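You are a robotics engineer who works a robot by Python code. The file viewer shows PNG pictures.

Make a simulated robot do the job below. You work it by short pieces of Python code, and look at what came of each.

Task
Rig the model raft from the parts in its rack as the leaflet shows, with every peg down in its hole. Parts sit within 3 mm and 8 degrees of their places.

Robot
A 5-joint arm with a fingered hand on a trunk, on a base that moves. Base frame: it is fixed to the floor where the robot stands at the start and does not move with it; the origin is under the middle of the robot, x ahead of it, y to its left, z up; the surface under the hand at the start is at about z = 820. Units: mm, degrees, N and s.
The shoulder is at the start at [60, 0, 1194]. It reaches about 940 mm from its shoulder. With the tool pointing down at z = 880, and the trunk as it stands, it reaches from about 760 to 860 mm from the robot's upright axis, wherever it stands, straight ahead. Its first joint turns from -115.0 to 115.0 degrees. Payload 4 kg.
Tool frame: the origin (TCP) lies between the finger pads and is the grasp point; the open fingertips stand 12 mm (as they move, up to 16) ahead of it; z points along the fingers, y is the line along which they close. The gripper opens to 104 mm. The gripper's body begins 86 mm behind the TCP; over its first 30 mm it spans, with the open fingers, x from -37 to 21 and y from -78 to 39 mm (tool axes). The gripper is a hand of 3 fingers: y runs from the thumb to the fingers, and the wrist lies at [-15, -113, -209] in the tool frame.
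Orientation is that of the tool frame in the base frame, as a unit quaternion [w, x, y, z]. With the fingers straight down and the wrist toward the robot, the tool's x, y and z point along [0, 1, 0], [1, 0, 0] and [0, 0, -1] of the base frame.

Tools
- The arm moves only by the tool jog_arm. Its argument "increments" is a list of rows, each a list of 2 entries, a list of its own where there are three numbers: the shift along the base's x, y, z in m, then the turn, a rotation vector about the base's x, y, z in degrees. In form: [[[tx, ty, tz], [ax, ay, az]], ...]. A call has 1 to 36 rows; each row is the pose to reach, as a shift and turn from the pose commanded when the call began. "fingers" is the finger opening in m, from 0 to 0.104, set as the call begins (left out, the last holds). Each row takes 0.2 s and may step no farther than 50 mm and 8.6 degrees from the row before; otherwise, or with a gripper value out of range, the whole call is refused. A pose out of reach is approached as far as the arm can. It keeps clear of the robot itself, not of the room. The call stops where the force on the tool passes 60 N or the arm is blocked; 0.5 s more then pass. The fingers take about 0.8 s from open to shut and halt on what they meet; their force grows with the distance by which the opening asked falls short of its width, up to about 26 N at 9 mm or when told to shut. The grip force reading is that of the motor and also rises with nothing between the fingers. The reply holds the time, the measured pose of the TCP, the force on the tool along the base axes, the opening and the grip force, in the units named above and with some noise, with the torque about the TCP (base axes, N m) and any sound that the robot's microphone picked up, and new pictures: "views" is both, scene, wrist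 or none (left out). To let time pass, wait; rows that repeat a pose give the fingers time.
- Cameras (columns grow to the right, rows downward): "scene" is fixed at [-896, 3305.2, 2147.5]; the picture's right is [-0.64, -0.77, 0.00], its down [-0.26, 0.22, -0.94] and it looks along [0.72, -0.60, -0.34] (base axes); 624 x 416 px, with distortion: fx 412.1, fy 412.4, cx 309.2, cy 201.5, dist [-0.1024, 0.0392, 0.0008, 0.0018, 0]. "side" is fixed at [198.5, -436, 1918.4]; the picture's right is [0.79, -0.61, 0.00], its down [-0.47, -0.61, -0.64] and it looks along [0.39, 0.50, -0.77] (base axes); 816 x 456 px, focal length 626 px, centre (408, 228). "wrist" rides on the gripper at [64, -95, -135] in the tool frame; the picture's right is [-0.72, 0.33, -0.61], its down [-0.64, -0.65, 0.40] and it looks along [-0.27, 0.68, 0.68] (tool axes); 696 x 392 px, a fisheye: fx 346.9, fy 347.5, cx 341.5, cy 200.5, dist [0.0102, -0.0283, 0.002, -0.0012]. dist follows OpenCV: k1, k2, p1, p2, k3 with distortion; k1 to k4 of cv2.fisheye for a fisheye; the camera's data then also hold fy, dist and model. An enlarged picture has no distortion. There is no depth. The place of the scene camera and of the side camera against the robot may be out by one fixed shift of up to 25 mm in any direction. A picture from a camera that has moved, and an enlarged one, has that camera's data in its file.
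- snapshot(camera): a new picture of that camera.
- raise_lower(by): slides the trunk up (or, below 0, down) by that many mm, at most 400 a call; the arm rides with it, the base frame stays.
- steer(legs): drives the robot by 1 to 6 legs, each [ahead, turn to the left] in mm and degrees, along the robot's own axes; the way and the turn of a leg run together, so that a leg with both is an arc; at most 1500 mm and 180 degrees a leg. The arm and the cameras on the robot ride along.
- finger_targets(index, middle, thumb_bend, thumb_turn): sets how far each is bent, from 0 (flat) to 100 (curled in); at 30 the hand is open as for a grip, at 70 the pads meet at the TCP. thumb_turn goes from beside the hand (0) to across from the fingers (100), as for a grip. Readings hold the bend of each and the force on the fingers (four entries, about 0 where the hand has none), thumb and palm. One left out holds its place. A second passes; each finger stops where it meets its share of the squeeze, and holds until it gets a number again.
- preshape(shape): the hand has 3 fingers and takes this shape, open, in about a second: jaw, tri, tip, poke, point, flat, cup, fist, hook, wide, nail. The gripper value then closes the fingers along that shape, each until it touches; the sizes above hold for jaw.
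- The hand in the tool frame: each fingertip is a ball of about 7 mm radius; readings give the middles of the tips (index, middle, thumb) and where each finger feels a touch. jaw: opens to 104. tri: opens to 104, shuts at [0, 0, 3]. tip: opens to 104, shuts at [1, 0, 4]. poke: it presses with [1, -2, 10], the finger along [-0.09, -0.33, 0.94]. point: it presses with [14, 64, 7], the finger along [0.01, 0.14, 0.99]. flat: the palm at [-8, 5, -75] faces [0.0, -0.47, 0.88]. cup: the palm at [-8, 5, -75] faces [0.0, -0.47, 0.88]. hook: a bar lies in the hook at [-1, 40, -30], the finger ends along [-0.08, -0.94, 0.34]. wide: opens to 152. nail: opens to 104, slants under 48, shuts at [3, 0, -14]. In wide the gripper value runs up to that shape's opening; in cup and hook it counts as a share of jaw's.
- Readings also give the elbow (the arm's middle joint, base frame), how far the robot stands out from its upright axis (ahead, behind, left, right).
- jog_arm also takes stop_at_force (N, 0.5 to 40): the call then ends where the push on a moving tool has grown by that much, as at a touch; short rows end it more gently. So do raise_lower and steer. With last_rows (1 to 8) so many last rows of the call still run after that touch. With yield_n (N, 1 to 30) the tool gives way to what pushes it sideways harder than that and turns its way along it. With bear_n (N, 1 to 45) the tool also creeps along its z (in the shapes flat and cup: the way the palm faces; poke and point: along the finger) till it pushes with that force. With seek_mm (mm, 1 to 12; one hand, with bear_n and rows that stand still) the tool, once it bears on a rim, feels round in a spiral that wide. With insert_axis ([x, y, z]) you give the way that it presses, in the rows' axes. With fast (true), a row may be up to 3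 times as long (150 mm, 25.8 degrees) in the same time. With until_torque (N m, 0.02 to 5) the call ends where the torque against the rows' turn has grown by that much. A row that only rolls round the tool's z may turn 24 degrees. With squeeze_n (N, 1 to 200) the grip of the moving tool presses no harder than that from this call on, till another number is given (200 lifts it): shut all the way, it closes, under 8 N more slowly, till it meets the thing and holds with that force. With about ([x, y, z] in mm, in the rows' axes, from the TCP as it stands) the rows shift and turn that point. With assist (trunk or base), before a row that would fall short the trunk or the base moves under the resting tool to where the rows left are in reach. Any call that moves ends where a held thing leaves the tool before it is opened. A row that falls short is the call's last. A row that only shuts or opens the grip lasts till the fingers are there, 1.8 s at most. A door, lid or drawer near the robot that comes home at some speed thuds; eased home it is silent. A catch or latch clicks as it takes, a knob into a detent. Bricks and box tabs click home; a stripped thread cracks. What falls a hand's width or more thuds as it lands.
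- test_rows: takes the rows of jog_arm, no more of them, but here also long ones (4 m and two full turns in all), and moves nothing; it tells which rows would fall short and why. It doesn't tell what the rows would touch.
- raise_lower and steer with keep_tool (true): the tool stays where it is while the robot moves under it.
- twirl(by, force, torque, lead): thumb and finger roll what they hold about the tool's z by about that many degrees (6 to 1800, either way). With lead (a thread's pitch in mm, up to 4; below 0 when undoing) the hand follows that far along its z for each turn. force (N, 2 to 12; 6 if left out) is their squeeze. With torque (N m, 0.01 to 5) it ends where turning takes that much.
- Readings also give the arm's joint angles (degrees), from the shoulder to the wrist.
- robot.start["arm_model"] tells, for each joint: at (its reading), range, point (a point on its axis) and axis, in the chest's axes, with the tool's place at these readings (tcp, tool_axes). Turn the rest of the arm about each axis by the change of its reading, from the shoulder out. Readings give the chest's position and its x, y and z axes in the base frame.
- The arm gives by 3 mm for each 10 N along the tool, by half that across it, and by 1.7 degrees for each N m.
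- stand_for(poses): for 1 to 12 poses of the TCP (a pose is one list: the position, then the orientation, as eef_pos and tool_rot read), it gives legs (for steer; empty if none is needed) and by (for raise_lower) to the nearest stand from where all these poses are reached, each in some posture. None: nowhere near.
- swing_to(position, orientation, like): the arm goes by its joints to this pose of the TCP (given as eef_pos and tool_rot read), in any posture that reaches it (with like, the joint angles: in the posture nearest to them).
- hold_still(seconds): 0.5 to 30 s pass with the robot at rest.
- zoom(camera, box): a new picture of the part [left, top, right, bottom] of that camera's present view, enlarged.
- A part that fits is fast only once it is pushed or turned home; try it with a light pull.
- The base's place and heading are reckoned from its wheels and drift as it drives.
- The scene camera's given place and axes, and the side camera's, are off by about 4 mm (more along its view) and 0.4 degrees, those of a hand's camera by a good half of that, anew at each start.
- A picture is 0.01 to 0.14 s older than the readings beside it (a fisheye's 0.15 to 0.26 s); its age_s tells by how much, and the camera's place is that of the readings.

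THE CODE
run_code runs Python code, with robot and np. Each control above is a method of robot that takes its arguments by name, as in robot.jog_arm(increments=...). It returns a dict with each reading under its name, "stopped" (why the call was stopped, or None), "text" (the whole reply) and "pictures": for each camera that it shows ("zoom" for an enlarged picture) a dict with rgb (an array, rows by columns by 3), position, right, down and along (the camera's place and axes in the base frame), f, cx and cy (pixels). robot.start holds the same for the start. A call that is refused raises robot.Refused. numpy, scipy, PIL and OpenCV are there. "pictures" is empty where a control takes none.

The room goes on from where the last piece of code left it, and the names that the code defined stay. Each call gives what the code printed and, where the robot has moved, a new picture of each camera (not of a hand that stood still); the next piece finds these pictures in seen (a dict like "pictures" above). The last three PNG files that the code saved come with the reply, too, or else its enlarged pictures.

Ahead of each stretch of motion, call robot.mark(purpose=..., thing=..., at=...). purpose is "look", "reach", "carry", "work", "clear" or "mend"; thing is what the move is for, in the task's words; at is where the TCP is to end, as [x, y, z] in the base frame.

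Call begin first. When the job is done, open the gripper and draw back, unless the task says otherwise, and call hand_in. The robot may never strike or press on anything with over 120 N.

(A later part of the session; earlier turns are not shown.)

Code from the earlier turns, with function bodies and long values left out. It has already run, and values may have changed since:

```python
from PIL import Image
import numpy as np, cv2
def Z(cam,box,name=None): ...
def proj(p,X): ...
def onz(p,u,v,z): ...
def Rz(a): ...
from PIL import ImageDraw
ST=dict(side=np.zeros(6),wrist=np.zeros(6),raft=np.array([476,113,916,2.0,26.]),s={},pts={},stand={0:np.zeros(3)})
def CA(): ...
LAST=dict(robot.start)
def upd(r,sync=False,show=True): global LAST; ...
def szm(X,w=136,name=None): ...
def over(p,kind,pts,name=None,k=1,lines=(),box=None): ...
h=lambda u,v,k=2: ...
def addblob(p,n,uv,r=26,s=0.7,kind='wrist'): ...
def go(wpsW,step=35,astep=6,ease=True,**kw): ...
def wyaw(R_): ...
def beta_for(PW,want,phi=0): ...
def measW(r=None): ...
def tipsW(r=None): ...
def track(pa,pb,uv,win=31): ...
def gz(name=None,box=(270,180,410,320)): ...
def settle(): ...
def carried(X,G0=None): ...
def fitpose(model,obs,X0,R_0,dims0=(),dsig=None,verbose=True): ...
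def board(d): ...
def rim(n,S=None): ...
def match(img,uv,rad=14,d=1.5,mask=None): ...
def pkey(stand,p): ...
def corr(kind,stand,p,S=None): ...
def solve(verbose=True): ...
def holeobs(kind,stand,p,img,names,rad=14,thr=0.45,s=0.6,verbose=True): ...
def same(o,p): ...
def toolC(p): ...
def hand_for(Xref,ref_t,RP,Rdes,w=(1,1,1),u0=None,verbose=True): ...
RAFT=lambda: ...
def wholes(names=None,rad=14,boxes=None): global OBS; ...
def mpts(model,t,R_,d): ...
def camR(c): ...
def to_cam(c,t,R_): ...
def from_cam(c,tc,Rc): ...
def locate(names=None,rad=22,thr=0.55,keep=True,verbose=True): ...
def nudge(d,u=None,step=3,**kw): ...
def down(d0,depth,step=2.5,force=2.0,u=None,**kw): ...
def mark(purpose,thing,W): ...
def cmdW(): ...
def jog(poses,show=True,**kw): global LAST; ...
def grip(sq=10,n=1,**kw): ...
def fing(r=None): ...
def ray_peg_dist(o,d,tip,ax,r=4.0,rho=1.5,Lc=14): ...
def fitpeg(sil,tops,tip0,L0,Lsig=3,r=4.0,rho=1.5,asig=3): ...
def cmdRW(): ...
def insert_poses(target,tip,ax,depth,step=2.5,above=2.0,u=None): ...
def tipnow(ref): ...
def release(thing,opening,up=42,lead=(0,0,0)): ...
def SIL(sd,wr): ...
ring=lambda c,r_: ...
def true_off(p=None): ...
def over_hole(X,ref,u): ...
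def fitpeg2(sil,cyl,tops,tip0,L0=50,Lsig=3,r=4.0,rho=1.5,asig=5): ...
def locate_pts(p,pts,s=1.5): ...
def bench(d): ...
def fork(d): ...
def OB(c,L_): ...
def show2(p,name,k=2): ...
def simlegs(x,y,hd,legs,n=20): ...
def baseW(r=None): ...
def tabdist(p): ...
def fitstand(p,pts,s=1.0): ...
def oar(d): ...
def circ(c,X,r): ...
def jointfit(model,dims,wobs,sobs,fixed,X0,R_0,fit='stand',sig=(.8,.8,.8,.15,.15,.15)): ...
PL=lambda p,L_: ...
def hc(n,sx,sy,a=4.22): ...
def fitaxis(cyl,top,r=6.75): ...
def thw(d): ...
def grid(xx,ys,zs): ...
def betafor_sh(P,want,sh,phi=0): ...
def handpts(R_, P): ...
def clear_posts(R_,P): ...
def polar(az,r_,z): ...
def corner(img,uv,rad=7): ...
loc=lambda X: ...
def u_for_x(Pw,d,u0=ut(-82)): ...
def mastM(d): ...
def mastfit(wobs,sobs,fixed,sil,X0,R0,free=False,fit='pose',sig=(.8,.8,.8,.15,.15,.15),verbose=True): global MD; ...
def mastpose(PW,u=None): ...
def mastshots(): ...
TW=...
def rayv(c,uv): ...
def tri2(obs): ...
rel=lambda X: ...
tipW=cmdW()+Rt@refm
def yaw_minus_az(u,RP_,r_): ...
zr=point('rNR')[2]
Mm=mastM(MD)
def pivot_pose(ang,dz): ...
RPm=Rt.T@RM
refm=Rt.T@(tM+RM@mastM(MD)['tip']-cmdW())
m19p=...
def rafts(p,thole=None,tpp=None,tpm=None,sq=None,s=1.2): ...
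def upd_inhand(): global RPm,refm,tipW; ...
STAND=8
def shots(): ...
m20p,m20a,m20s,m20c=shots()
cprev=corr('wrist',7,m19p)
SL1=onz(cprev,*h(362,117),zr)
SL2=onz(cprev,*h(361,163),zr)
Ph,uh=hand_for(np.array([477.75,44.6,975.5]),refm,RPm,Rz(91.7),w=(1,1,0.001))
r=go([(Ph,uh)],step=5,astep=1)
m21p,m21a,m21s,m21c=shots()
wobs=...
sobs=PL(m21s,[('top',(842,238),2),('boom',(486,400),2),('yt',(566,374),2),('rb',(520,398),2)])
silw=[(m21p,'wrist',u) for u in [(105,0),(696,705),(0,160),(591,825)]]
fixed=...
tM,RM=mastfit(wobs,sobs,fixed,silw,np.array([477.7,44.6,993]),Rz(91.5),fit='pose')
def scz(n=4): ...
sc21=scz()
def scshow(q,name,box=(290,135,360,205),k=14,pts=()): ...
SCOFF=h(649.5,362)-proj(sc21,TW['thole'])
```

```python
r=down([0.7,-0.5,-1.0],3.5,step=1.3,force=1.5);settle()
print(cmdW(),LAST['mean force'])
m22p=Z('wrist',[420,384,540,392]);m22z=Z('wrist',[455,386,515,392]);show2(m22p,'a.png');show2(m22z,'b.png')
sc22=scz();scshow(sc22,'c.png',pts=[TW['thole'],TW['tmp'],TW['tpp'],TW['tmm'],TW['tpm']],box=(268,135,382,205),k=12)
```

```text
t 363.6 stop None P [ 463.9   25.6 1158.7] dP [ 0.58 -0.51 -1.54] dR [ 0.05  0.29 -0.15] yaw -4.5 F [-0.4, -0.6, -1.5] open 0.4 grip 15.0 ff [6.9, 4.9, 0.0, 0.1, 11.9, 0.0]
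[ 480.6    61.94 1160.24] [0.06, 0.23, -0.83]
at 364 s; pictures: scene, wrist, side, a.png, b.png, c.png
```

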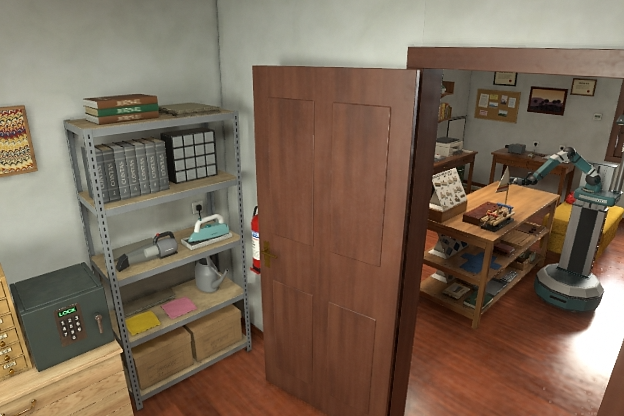

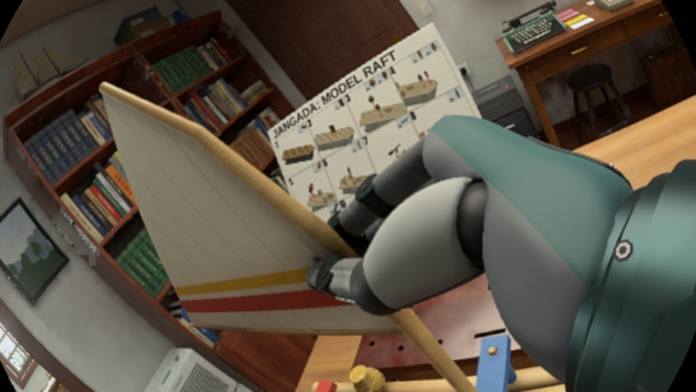

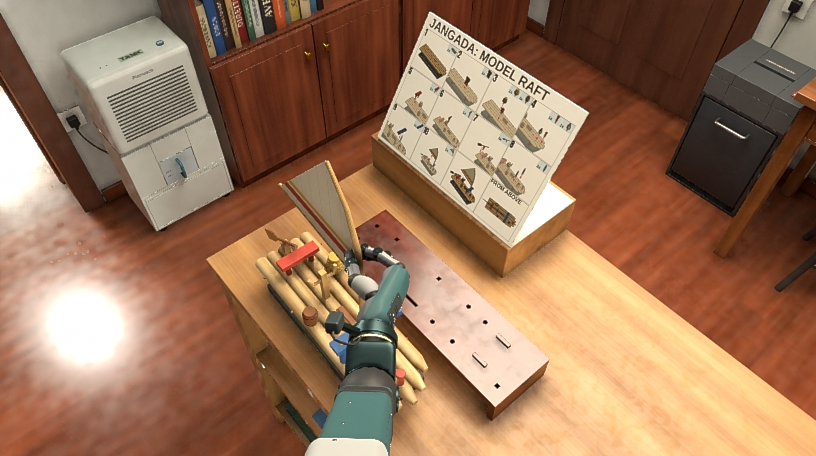

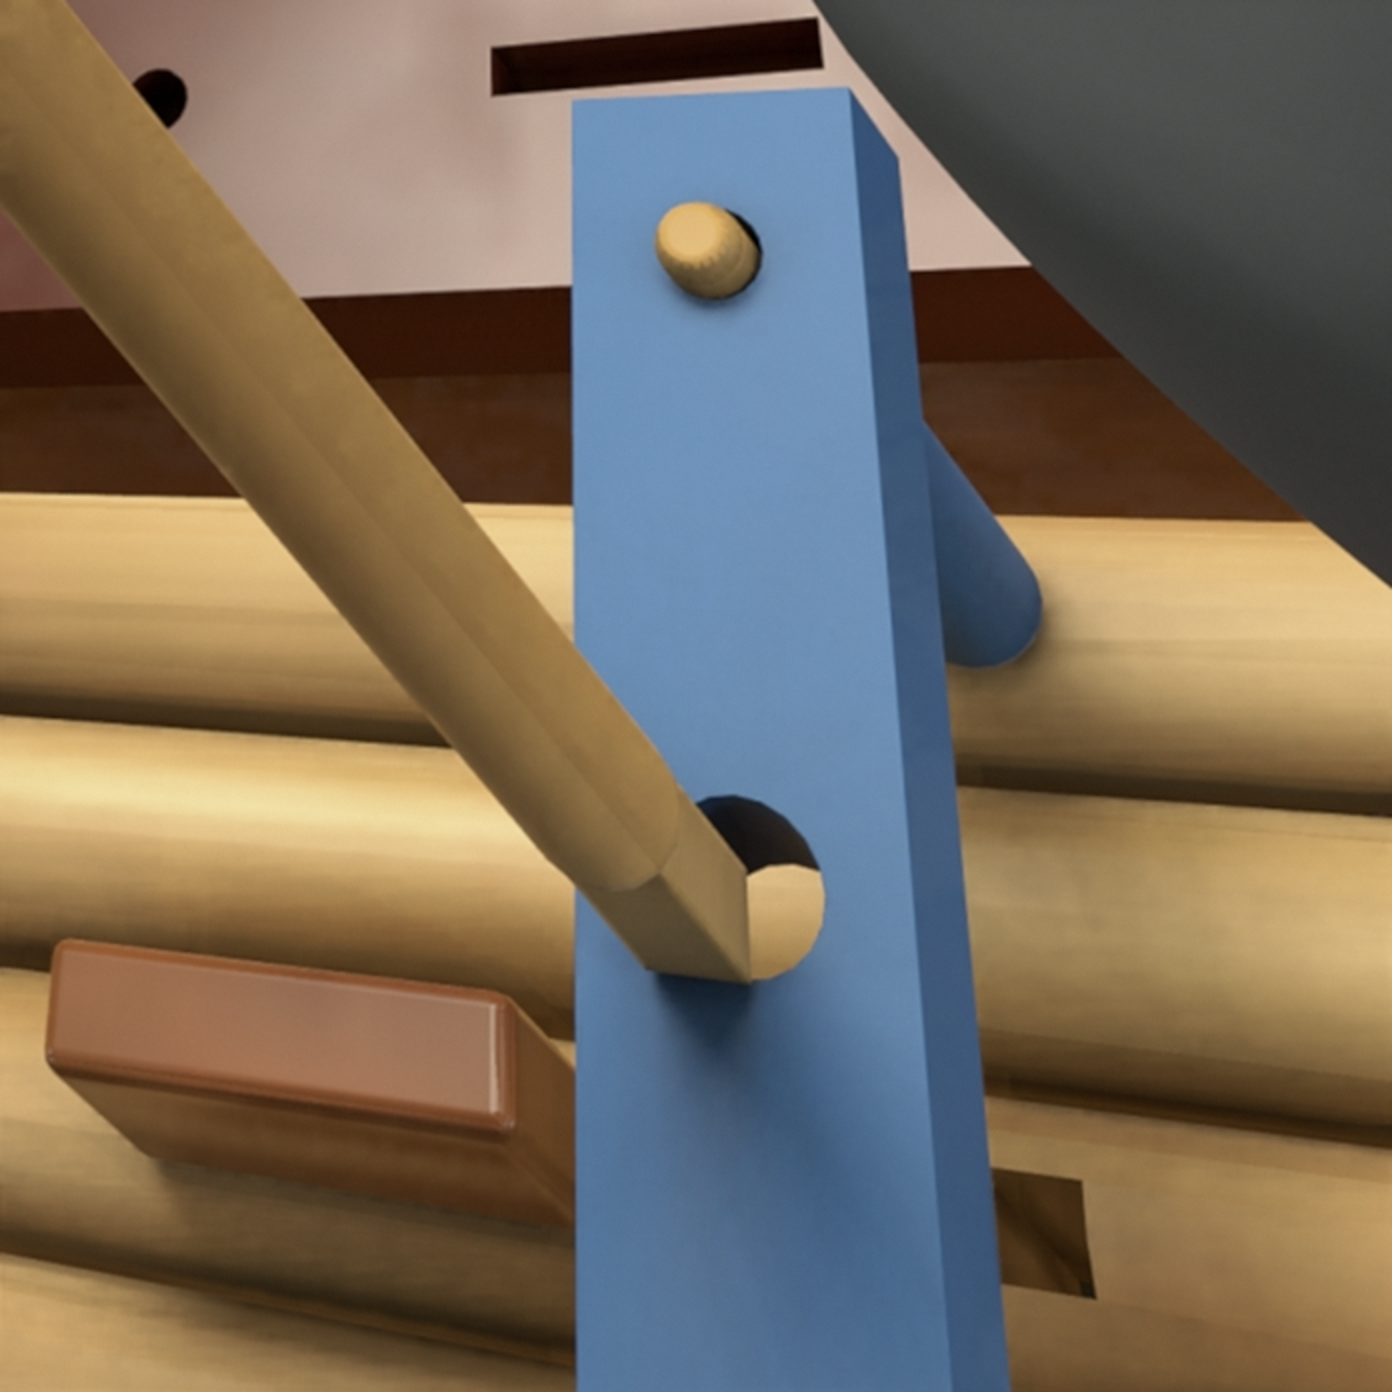

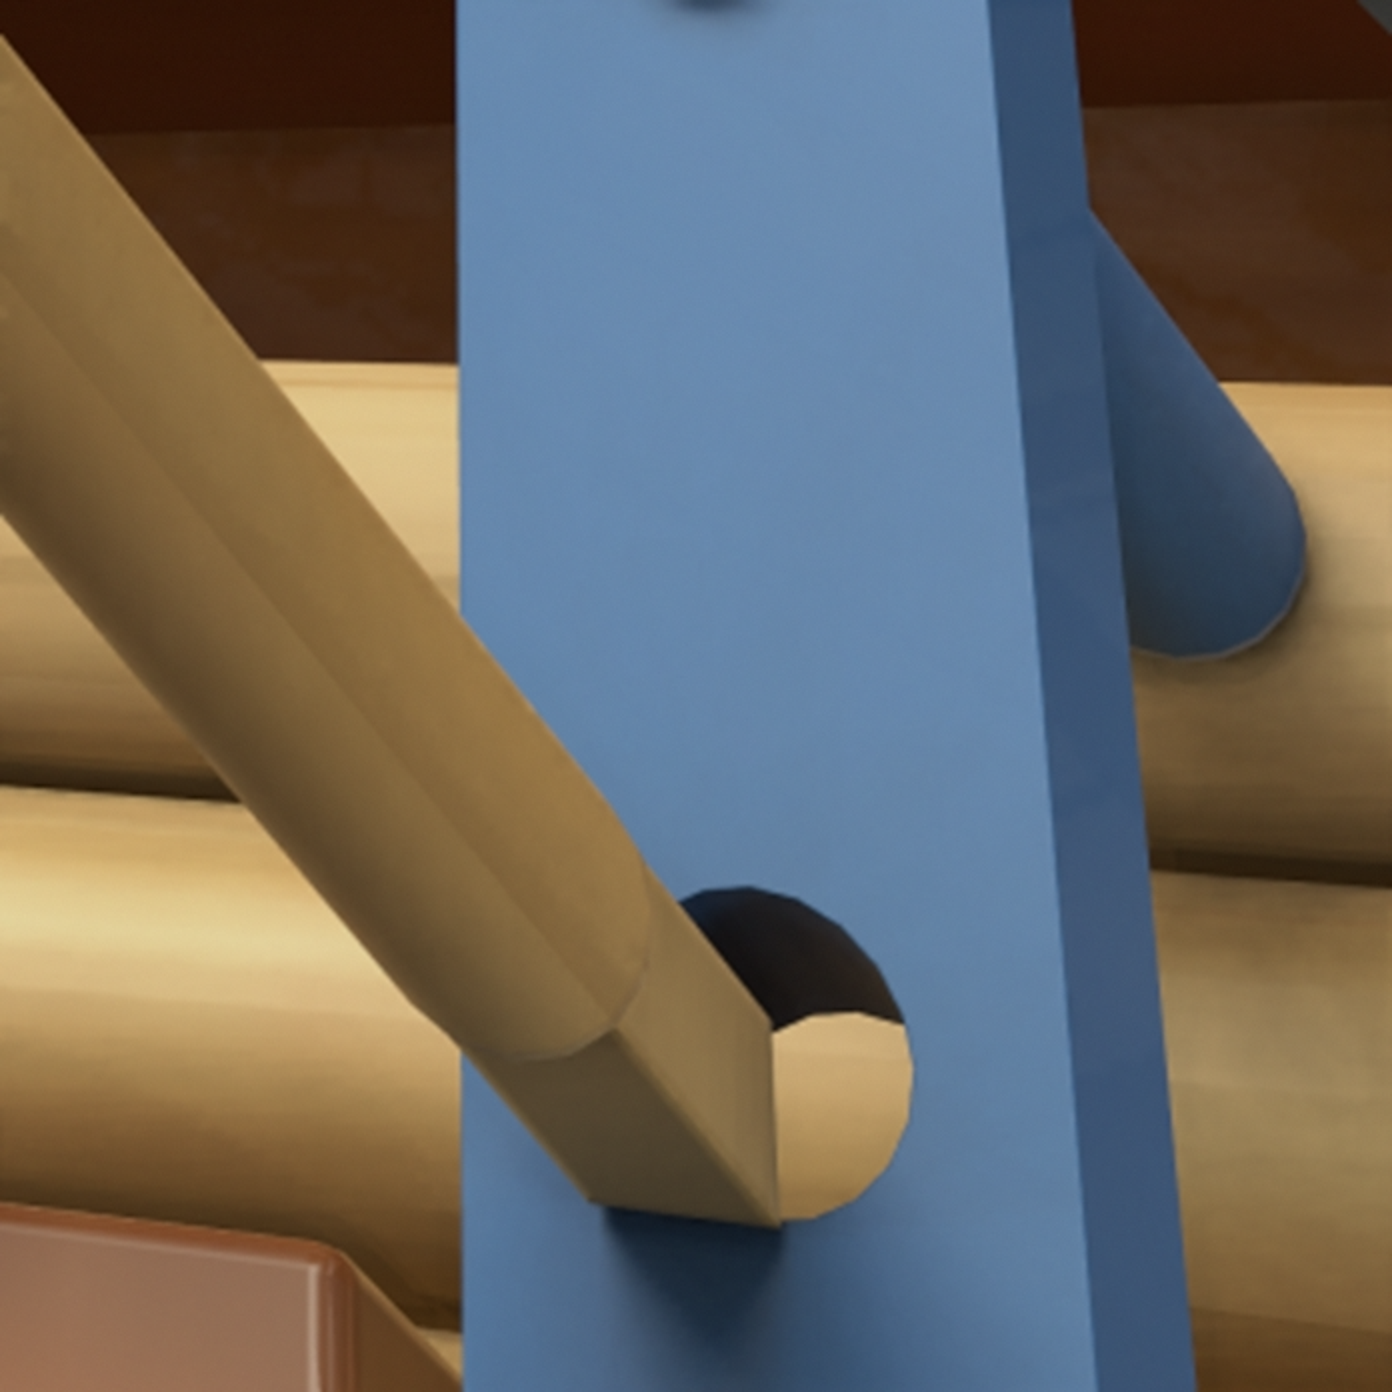

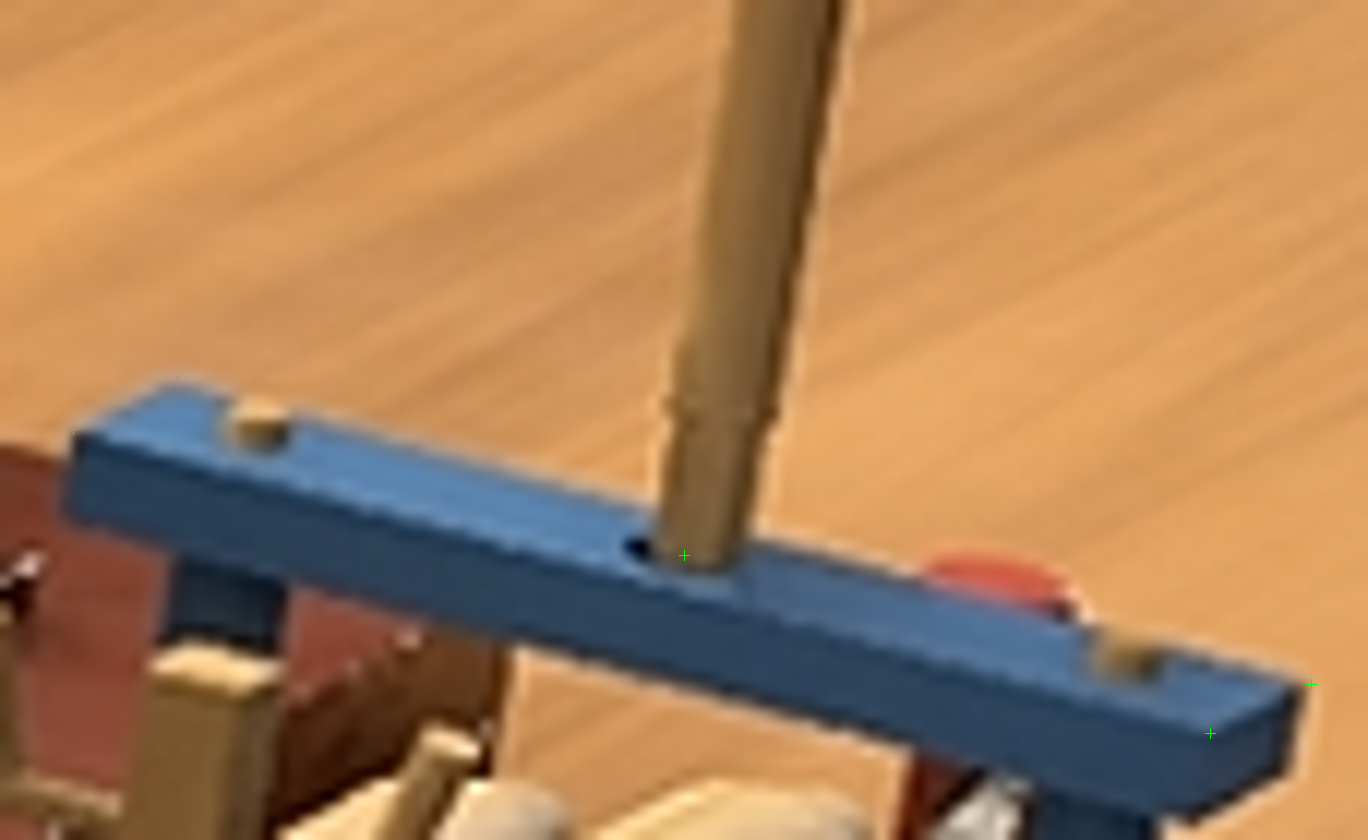

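```python
m22a=Z('wrist',[50,50,350,350]);m22s=szm(np.array([[478,130,1240]]),220)
show2(m22a,'b.png');show2(m22s,'c.png')
def track(p_old,p_new,uv,r=14,R=45):
    import cv2
    a=cv2.cvtColor(p_old['rgb'],cv2.COLOR_RGB2GRAY).astype(np.float32);b=cv2.cvtColor(p_new['rgb'],cv2.COLOR_RGB2GRAY).astype(np.float32)
    x,y=int(round(uv[0]/2)),int(round(uv[1]/2));T=a[max(y-r,0):y+r+1,max(x-r,0):x+r+1];x0,y0=max(x-r-R,0),max(y-r-R,0)
    S=cv2.matchTemplate(b[y0:y+r+R+1,x0:x+r+R+1],T,cv2.TM_CCOEFF_NORMED);j,i=np.unravel_index(S.argmax(),S.shape)
    sub=lambda l,c,r_:0.5*(l-r_)/(l-2*c+r_)
    di=sub(*S[j,i-1:i+2]) if 0<i<S.shape[1]-1 else 0;dj=sub(*S[j-1:j+2,i]) if 0<j<S.shape[0]-1 else 0
    return (round(uv[0]+2*(x0+i+di-max(x-r,0)),1),round(uv[1]+2*(y0+j+dj-max(y-r,0)),1)),round(float(S.max()),2)
for n,uv in [('top',(420,277)),('boom',(857,1131)),('yt',(796,1006)),('rb',(839,1090))]: print(n,track(m21a,m22a,uv,r=9))
for n,uv in [('top',(842,238)),('boom',(486,400)),('yt',(566,374)),('rb',(520,398))]: print(n,track(m21s,m22s,uv,r=9))
for uv in [(596,112),(873,100),(1106,1189),(1120,1306),(509,55),(510,103)]: print(uv,track(m21p,m22p,uv,r=9))
print(m21p['position'],m22p['position'],m20p['position'])
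```

```text
top ((np.float64(430.4), np.float64(258.6)), 0.98)
boom ((np.float64(844.8), np.float64(1125.5)), 0.92)
yt ((np.float64(790.5), np.float64(1005.1)), 0.97)
rb ((np.float64(827.8), np.float64(1084.3)), 0.97)
top ((np.float64(844.4), np.float64(248.3)), 0.97)
boom ((np.float64(495.8), np.float64(413.9)), 0.99)
yt ((np.float64(573.4), np.float64(387.3)), 0.92)
rb ((np.float64(529.7), np.float64(411.9)), 0.97)
(596, 112) ((np.float64(573.3), np.float64(103.9)), 0.98)
(873, 100) ((np.float64(849.3), np.float64(71.5)), 0.79)
(1106, 1189) ((np.float64(1082.4), np.float64(1180.8)), 1.0)
(1120, 1306) ((np.float64(1096.3), np.float64(1297.9)), 1.0)
(509, 55) ((np.float64(491.3), np.float64(47.3)), 1.0)
(510, 103) ((np.float64(491.8), np.float64(95.4)), 1.0)
[ 356.6  -88.3 1244.2] [ 356.2  -89.6 1241.4] [ 354.4  -85.1 1262.4]
at 364 s; pictures: b.png, c.png
```

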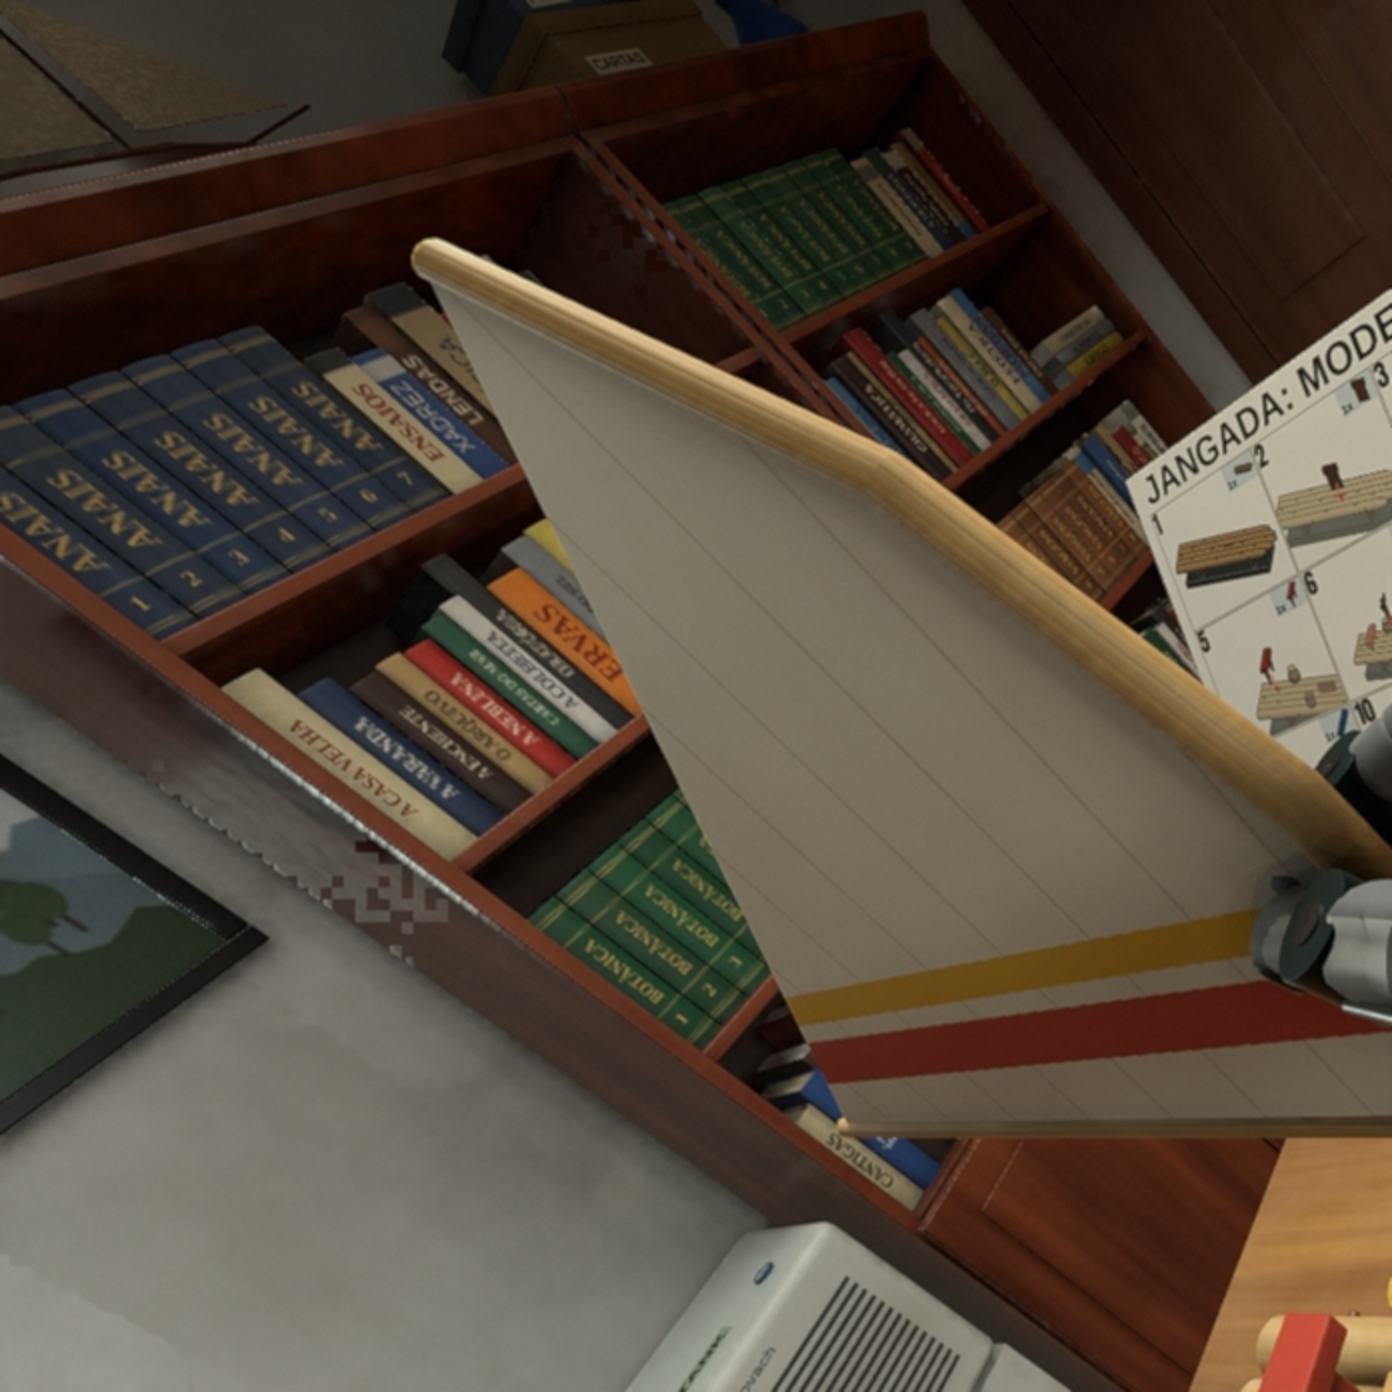

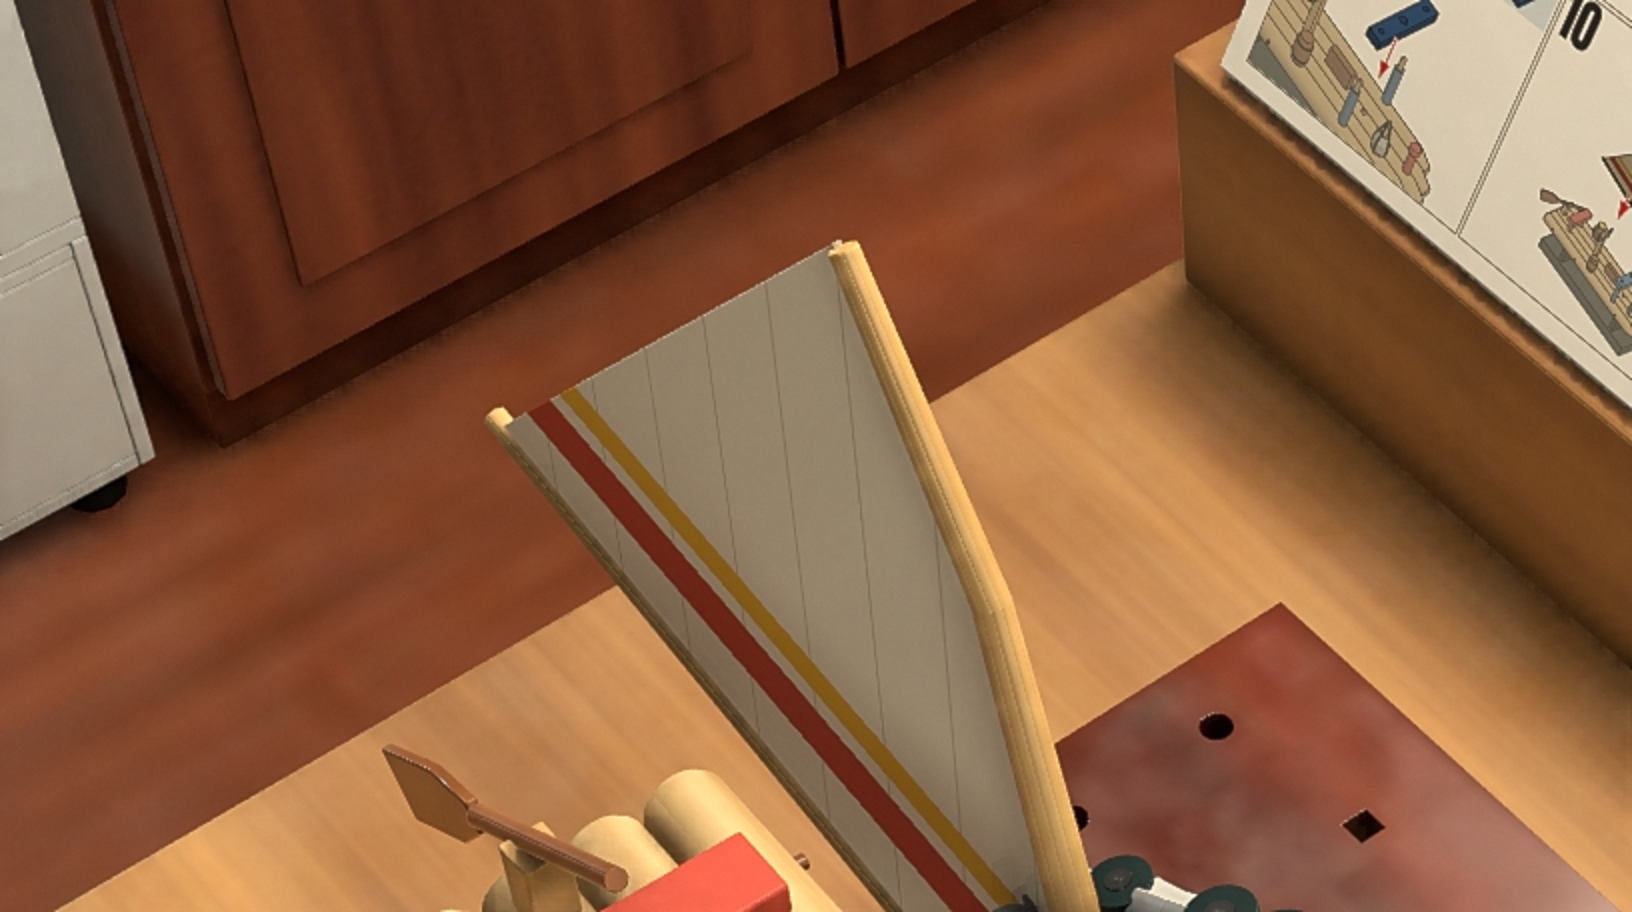

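```python
wobs=PL(m22p,[('mm',(746,871),1.2),('mp',(751,982),1.2),('pp',(648,969),1.2)])+PL(m22a,[('top',(430,258.6),2),('boom',(844.8,1125.5),3),('yt',(786,998),1.5),('rb',(828,1084),1.5)])
sobs=PL(m22s,[('top',(844.4,248.3),2),('boom',(495.8,413.9),2),('yt',(573.4,387.3),2),('rb',(529.7,411.9),2)])
silw=[(m22p,'wrist',u) for u in [(65,0),(655,742),(0,205),(548,858)]]
fixed=rafts(m22p,(744.5,888.5),(573,100),(849,88),[None,(1082.4,1180.8),(1096.3,1298),None])+PL(m22p,[(SL1,(491.3,47.3),1.5),(SL2,(491.8,95.4),1.5)])
tM,RM=mastfit(wobs,sobs,fixed,silw,np.array([475,48,990]),Rz(91.5),fit='pose')
upd_inhand();print(true_off(m22p),TW['thole']-tipW)
```

```text
t [475.19  47.42 988.71] rot [ 1.11 -1.13 91.41] sd [0.25 0.27 0.57 0.14 0.12 0.14] cam [-0.81 -0.5   0.27 -0.11 -0.02 -0.09] stand [13.18 40.38  3.08] rms 0.56 max 1.5
[-1.  -0.6  0.3 -0.7 -0.1 -0.6  0.2 -0.2  0.2 -0.1  0.4 -0.2 -0.2 -0.2 -0.2  0.5 -0.1  0.2  0.1  0.2  0.5  0.2 -0.2  0.5  0.9 -0.8 -0.1 -0.3 -1.4 -0.4  0.3
 -0.2  1.4  0.5  0.3  0.   0.5  0.5 -0.4 -0.4 -0.3 -0.4  0.7  1.5  0.5  0.7]
u [ 0.98  0.07 -0.19] ref [-188.5   -14.14   17.72] tip [474.84  47.76 971.  ]
(array([ 0.01, -1.77,  0.05]), array([ 0.71, -0.57, -1.54])) [ 2.91 -3.12 -0.7 ]
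at 364 s; pictures: none, as the robot has not moved
```

```python
r=nudge(np.array([2.9,-3.1,0.5]),step=1.6)
m23z=Z('wrist',[455,386,515,392]);m23p=Z('wrist',[420,384,540,392]);m23s=szm(np.array([[478,130,1240]]),220)
show2(m23z,'b.png');show2(m23p,'a.png')
for n,uv in [('top',(844.4,248.3)),('boom',(495.8,413.9))]: print(n,track(m22s,m23s,uv,r=9), 2*(proj(corr('side',0,m23s),tM+RM@Mm[n]+[2.9,-3.1,.5])+.25))
```

```text
t 365.2 stop None P [ 466.3   23.1 1161.1] dP [0.25 0.24 0.36] dR [0.05 0.17 0.06] yaw -4.6 F [0.1, 0.1, -1.5] open 0.4 grip 15.0 ff [7.0, 4.8, 0.0, 0.0, 11.8, 0.0]
top ((np.float64(868.2), np.float64(244.5)), 0.99) [868.76 250.04]
boom ((np.float64(516.9), np.float64(409.7)), 0.97) [512.67 416.86]
at 365 s; pictures: scene, wrist, side, b.png, a.png
```

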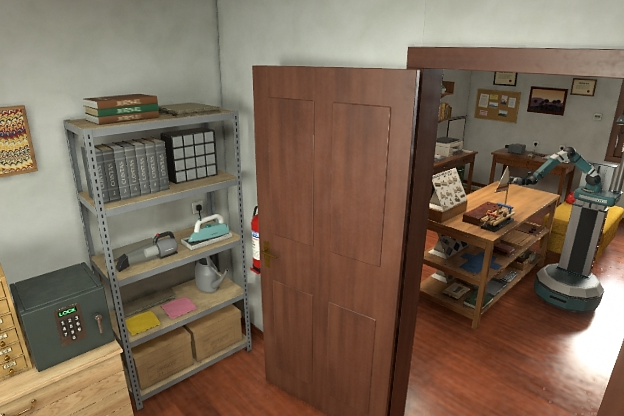

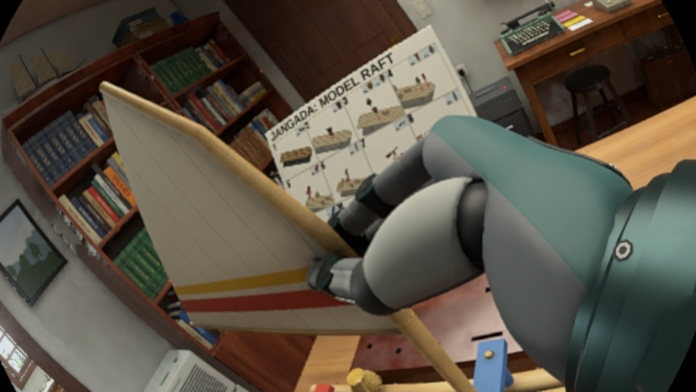

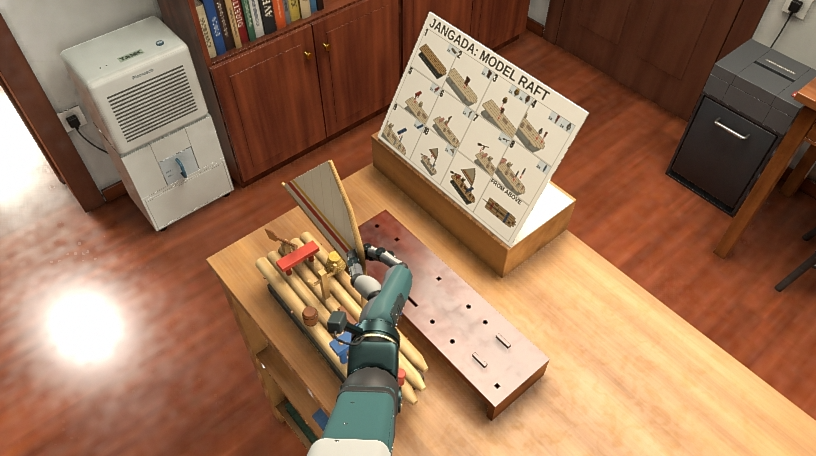

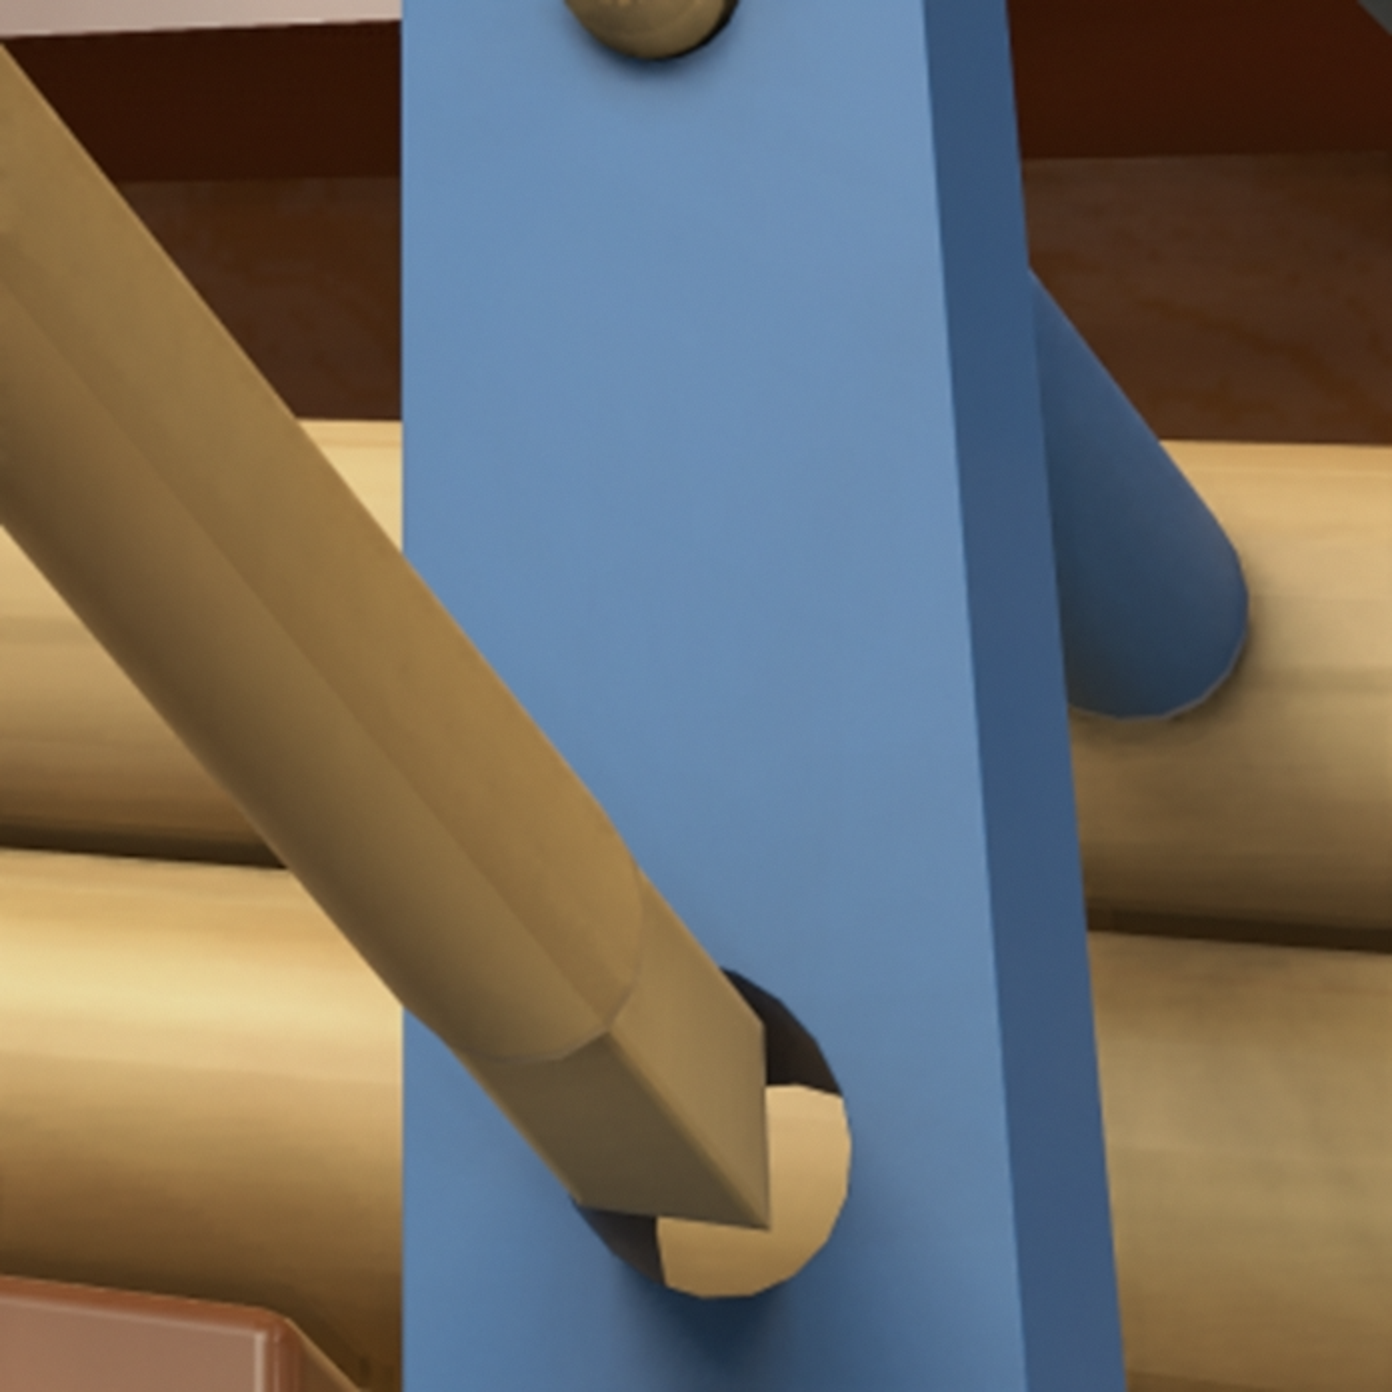

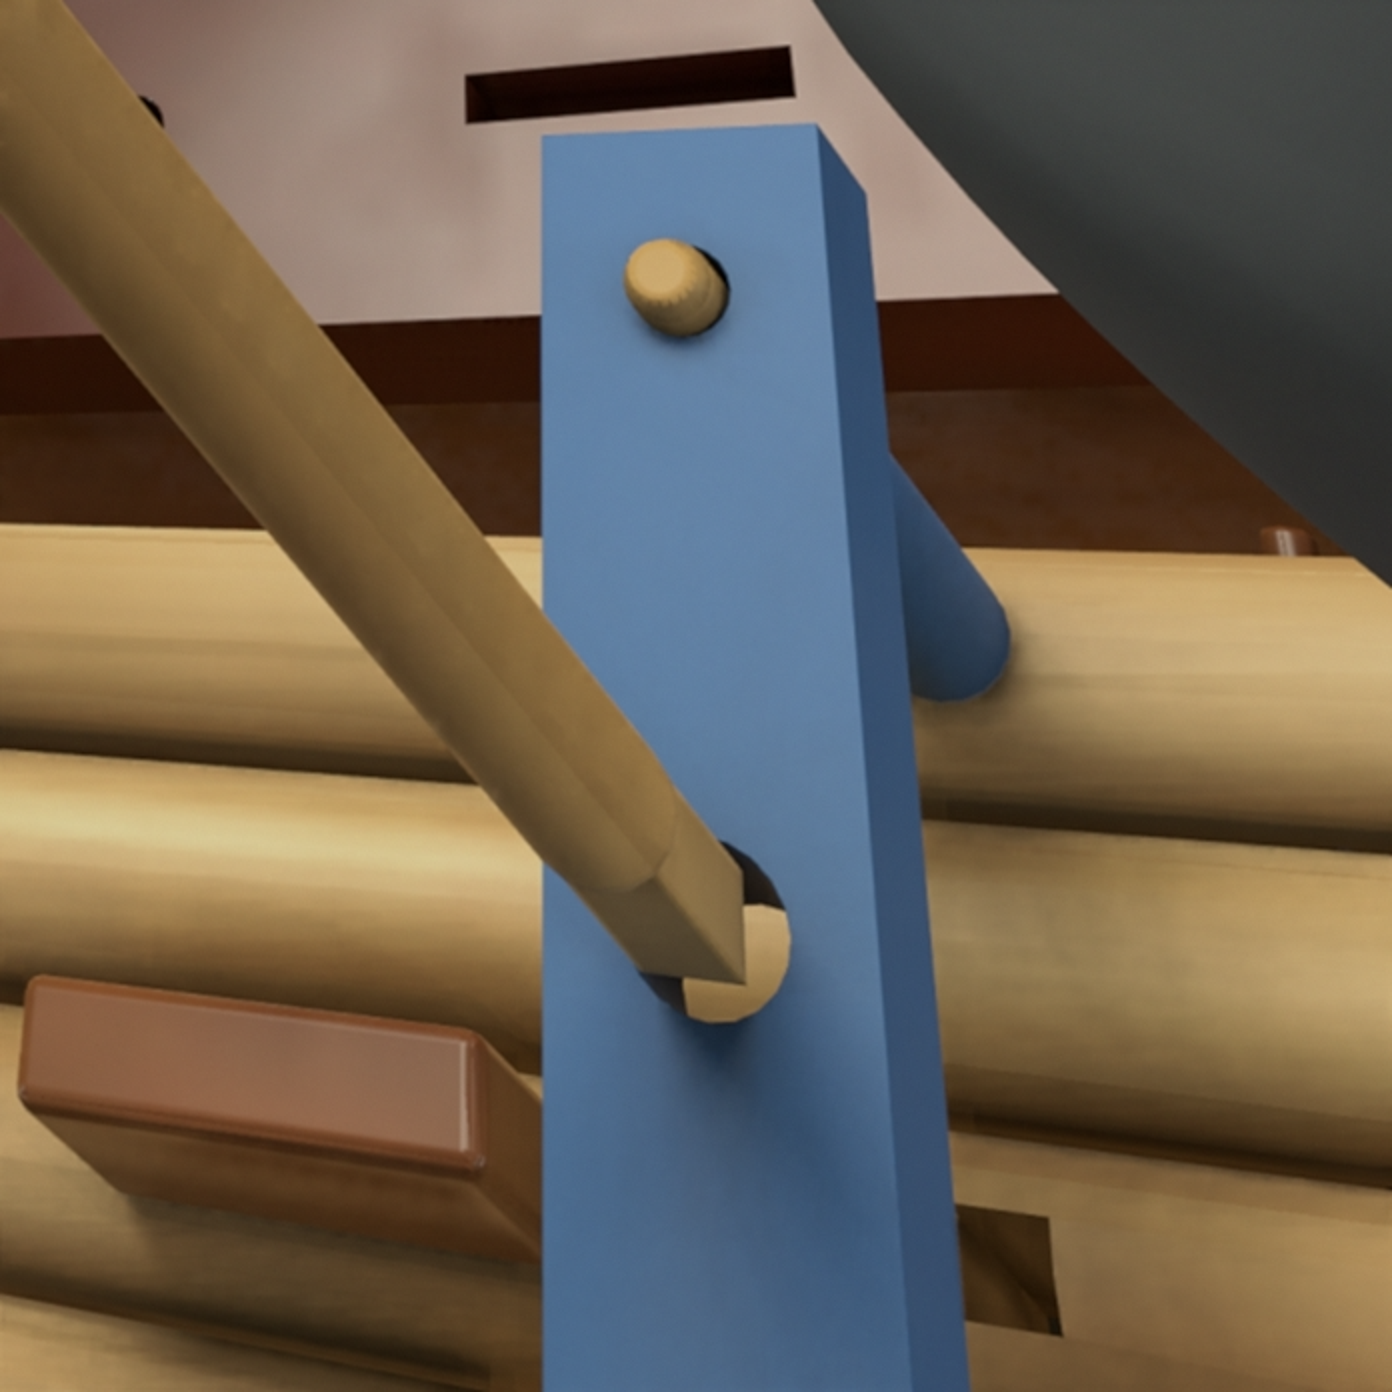

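```python
r=down([0.3,-0.3,-1.5],15,step=2.5,force=1.8);settle()
print(cmdW(),LAST['mean force'])
m24z=Z('wrist',[445,386,505,392]);m24p=Z('wrist',[420,384,540,392]);m24s=szm(np.array([[478,130,1240]]),220);m24a=Z('wrist',[50,50,350,350])
show2(m24z,'b.png');show2(m24p,'a.png')
```

```text
t 366.9 stop None P [ 465.8   22.5 1145.8] dP [-0.53 -0.04  0.06] dR [0.05 0.17 0.08] yaw -4.6 F [0.0, 1.0, -0.8] open 0.4 grip 14.9 ff [7.0, 4.9, 0.1, 0.1, 11.8, 0.1]
[ 483.8    58.54 1145.74] [0.11, 0.09, -0.34]
at 367 s; pictures: scene, wrist, side, b.png, a.png
```

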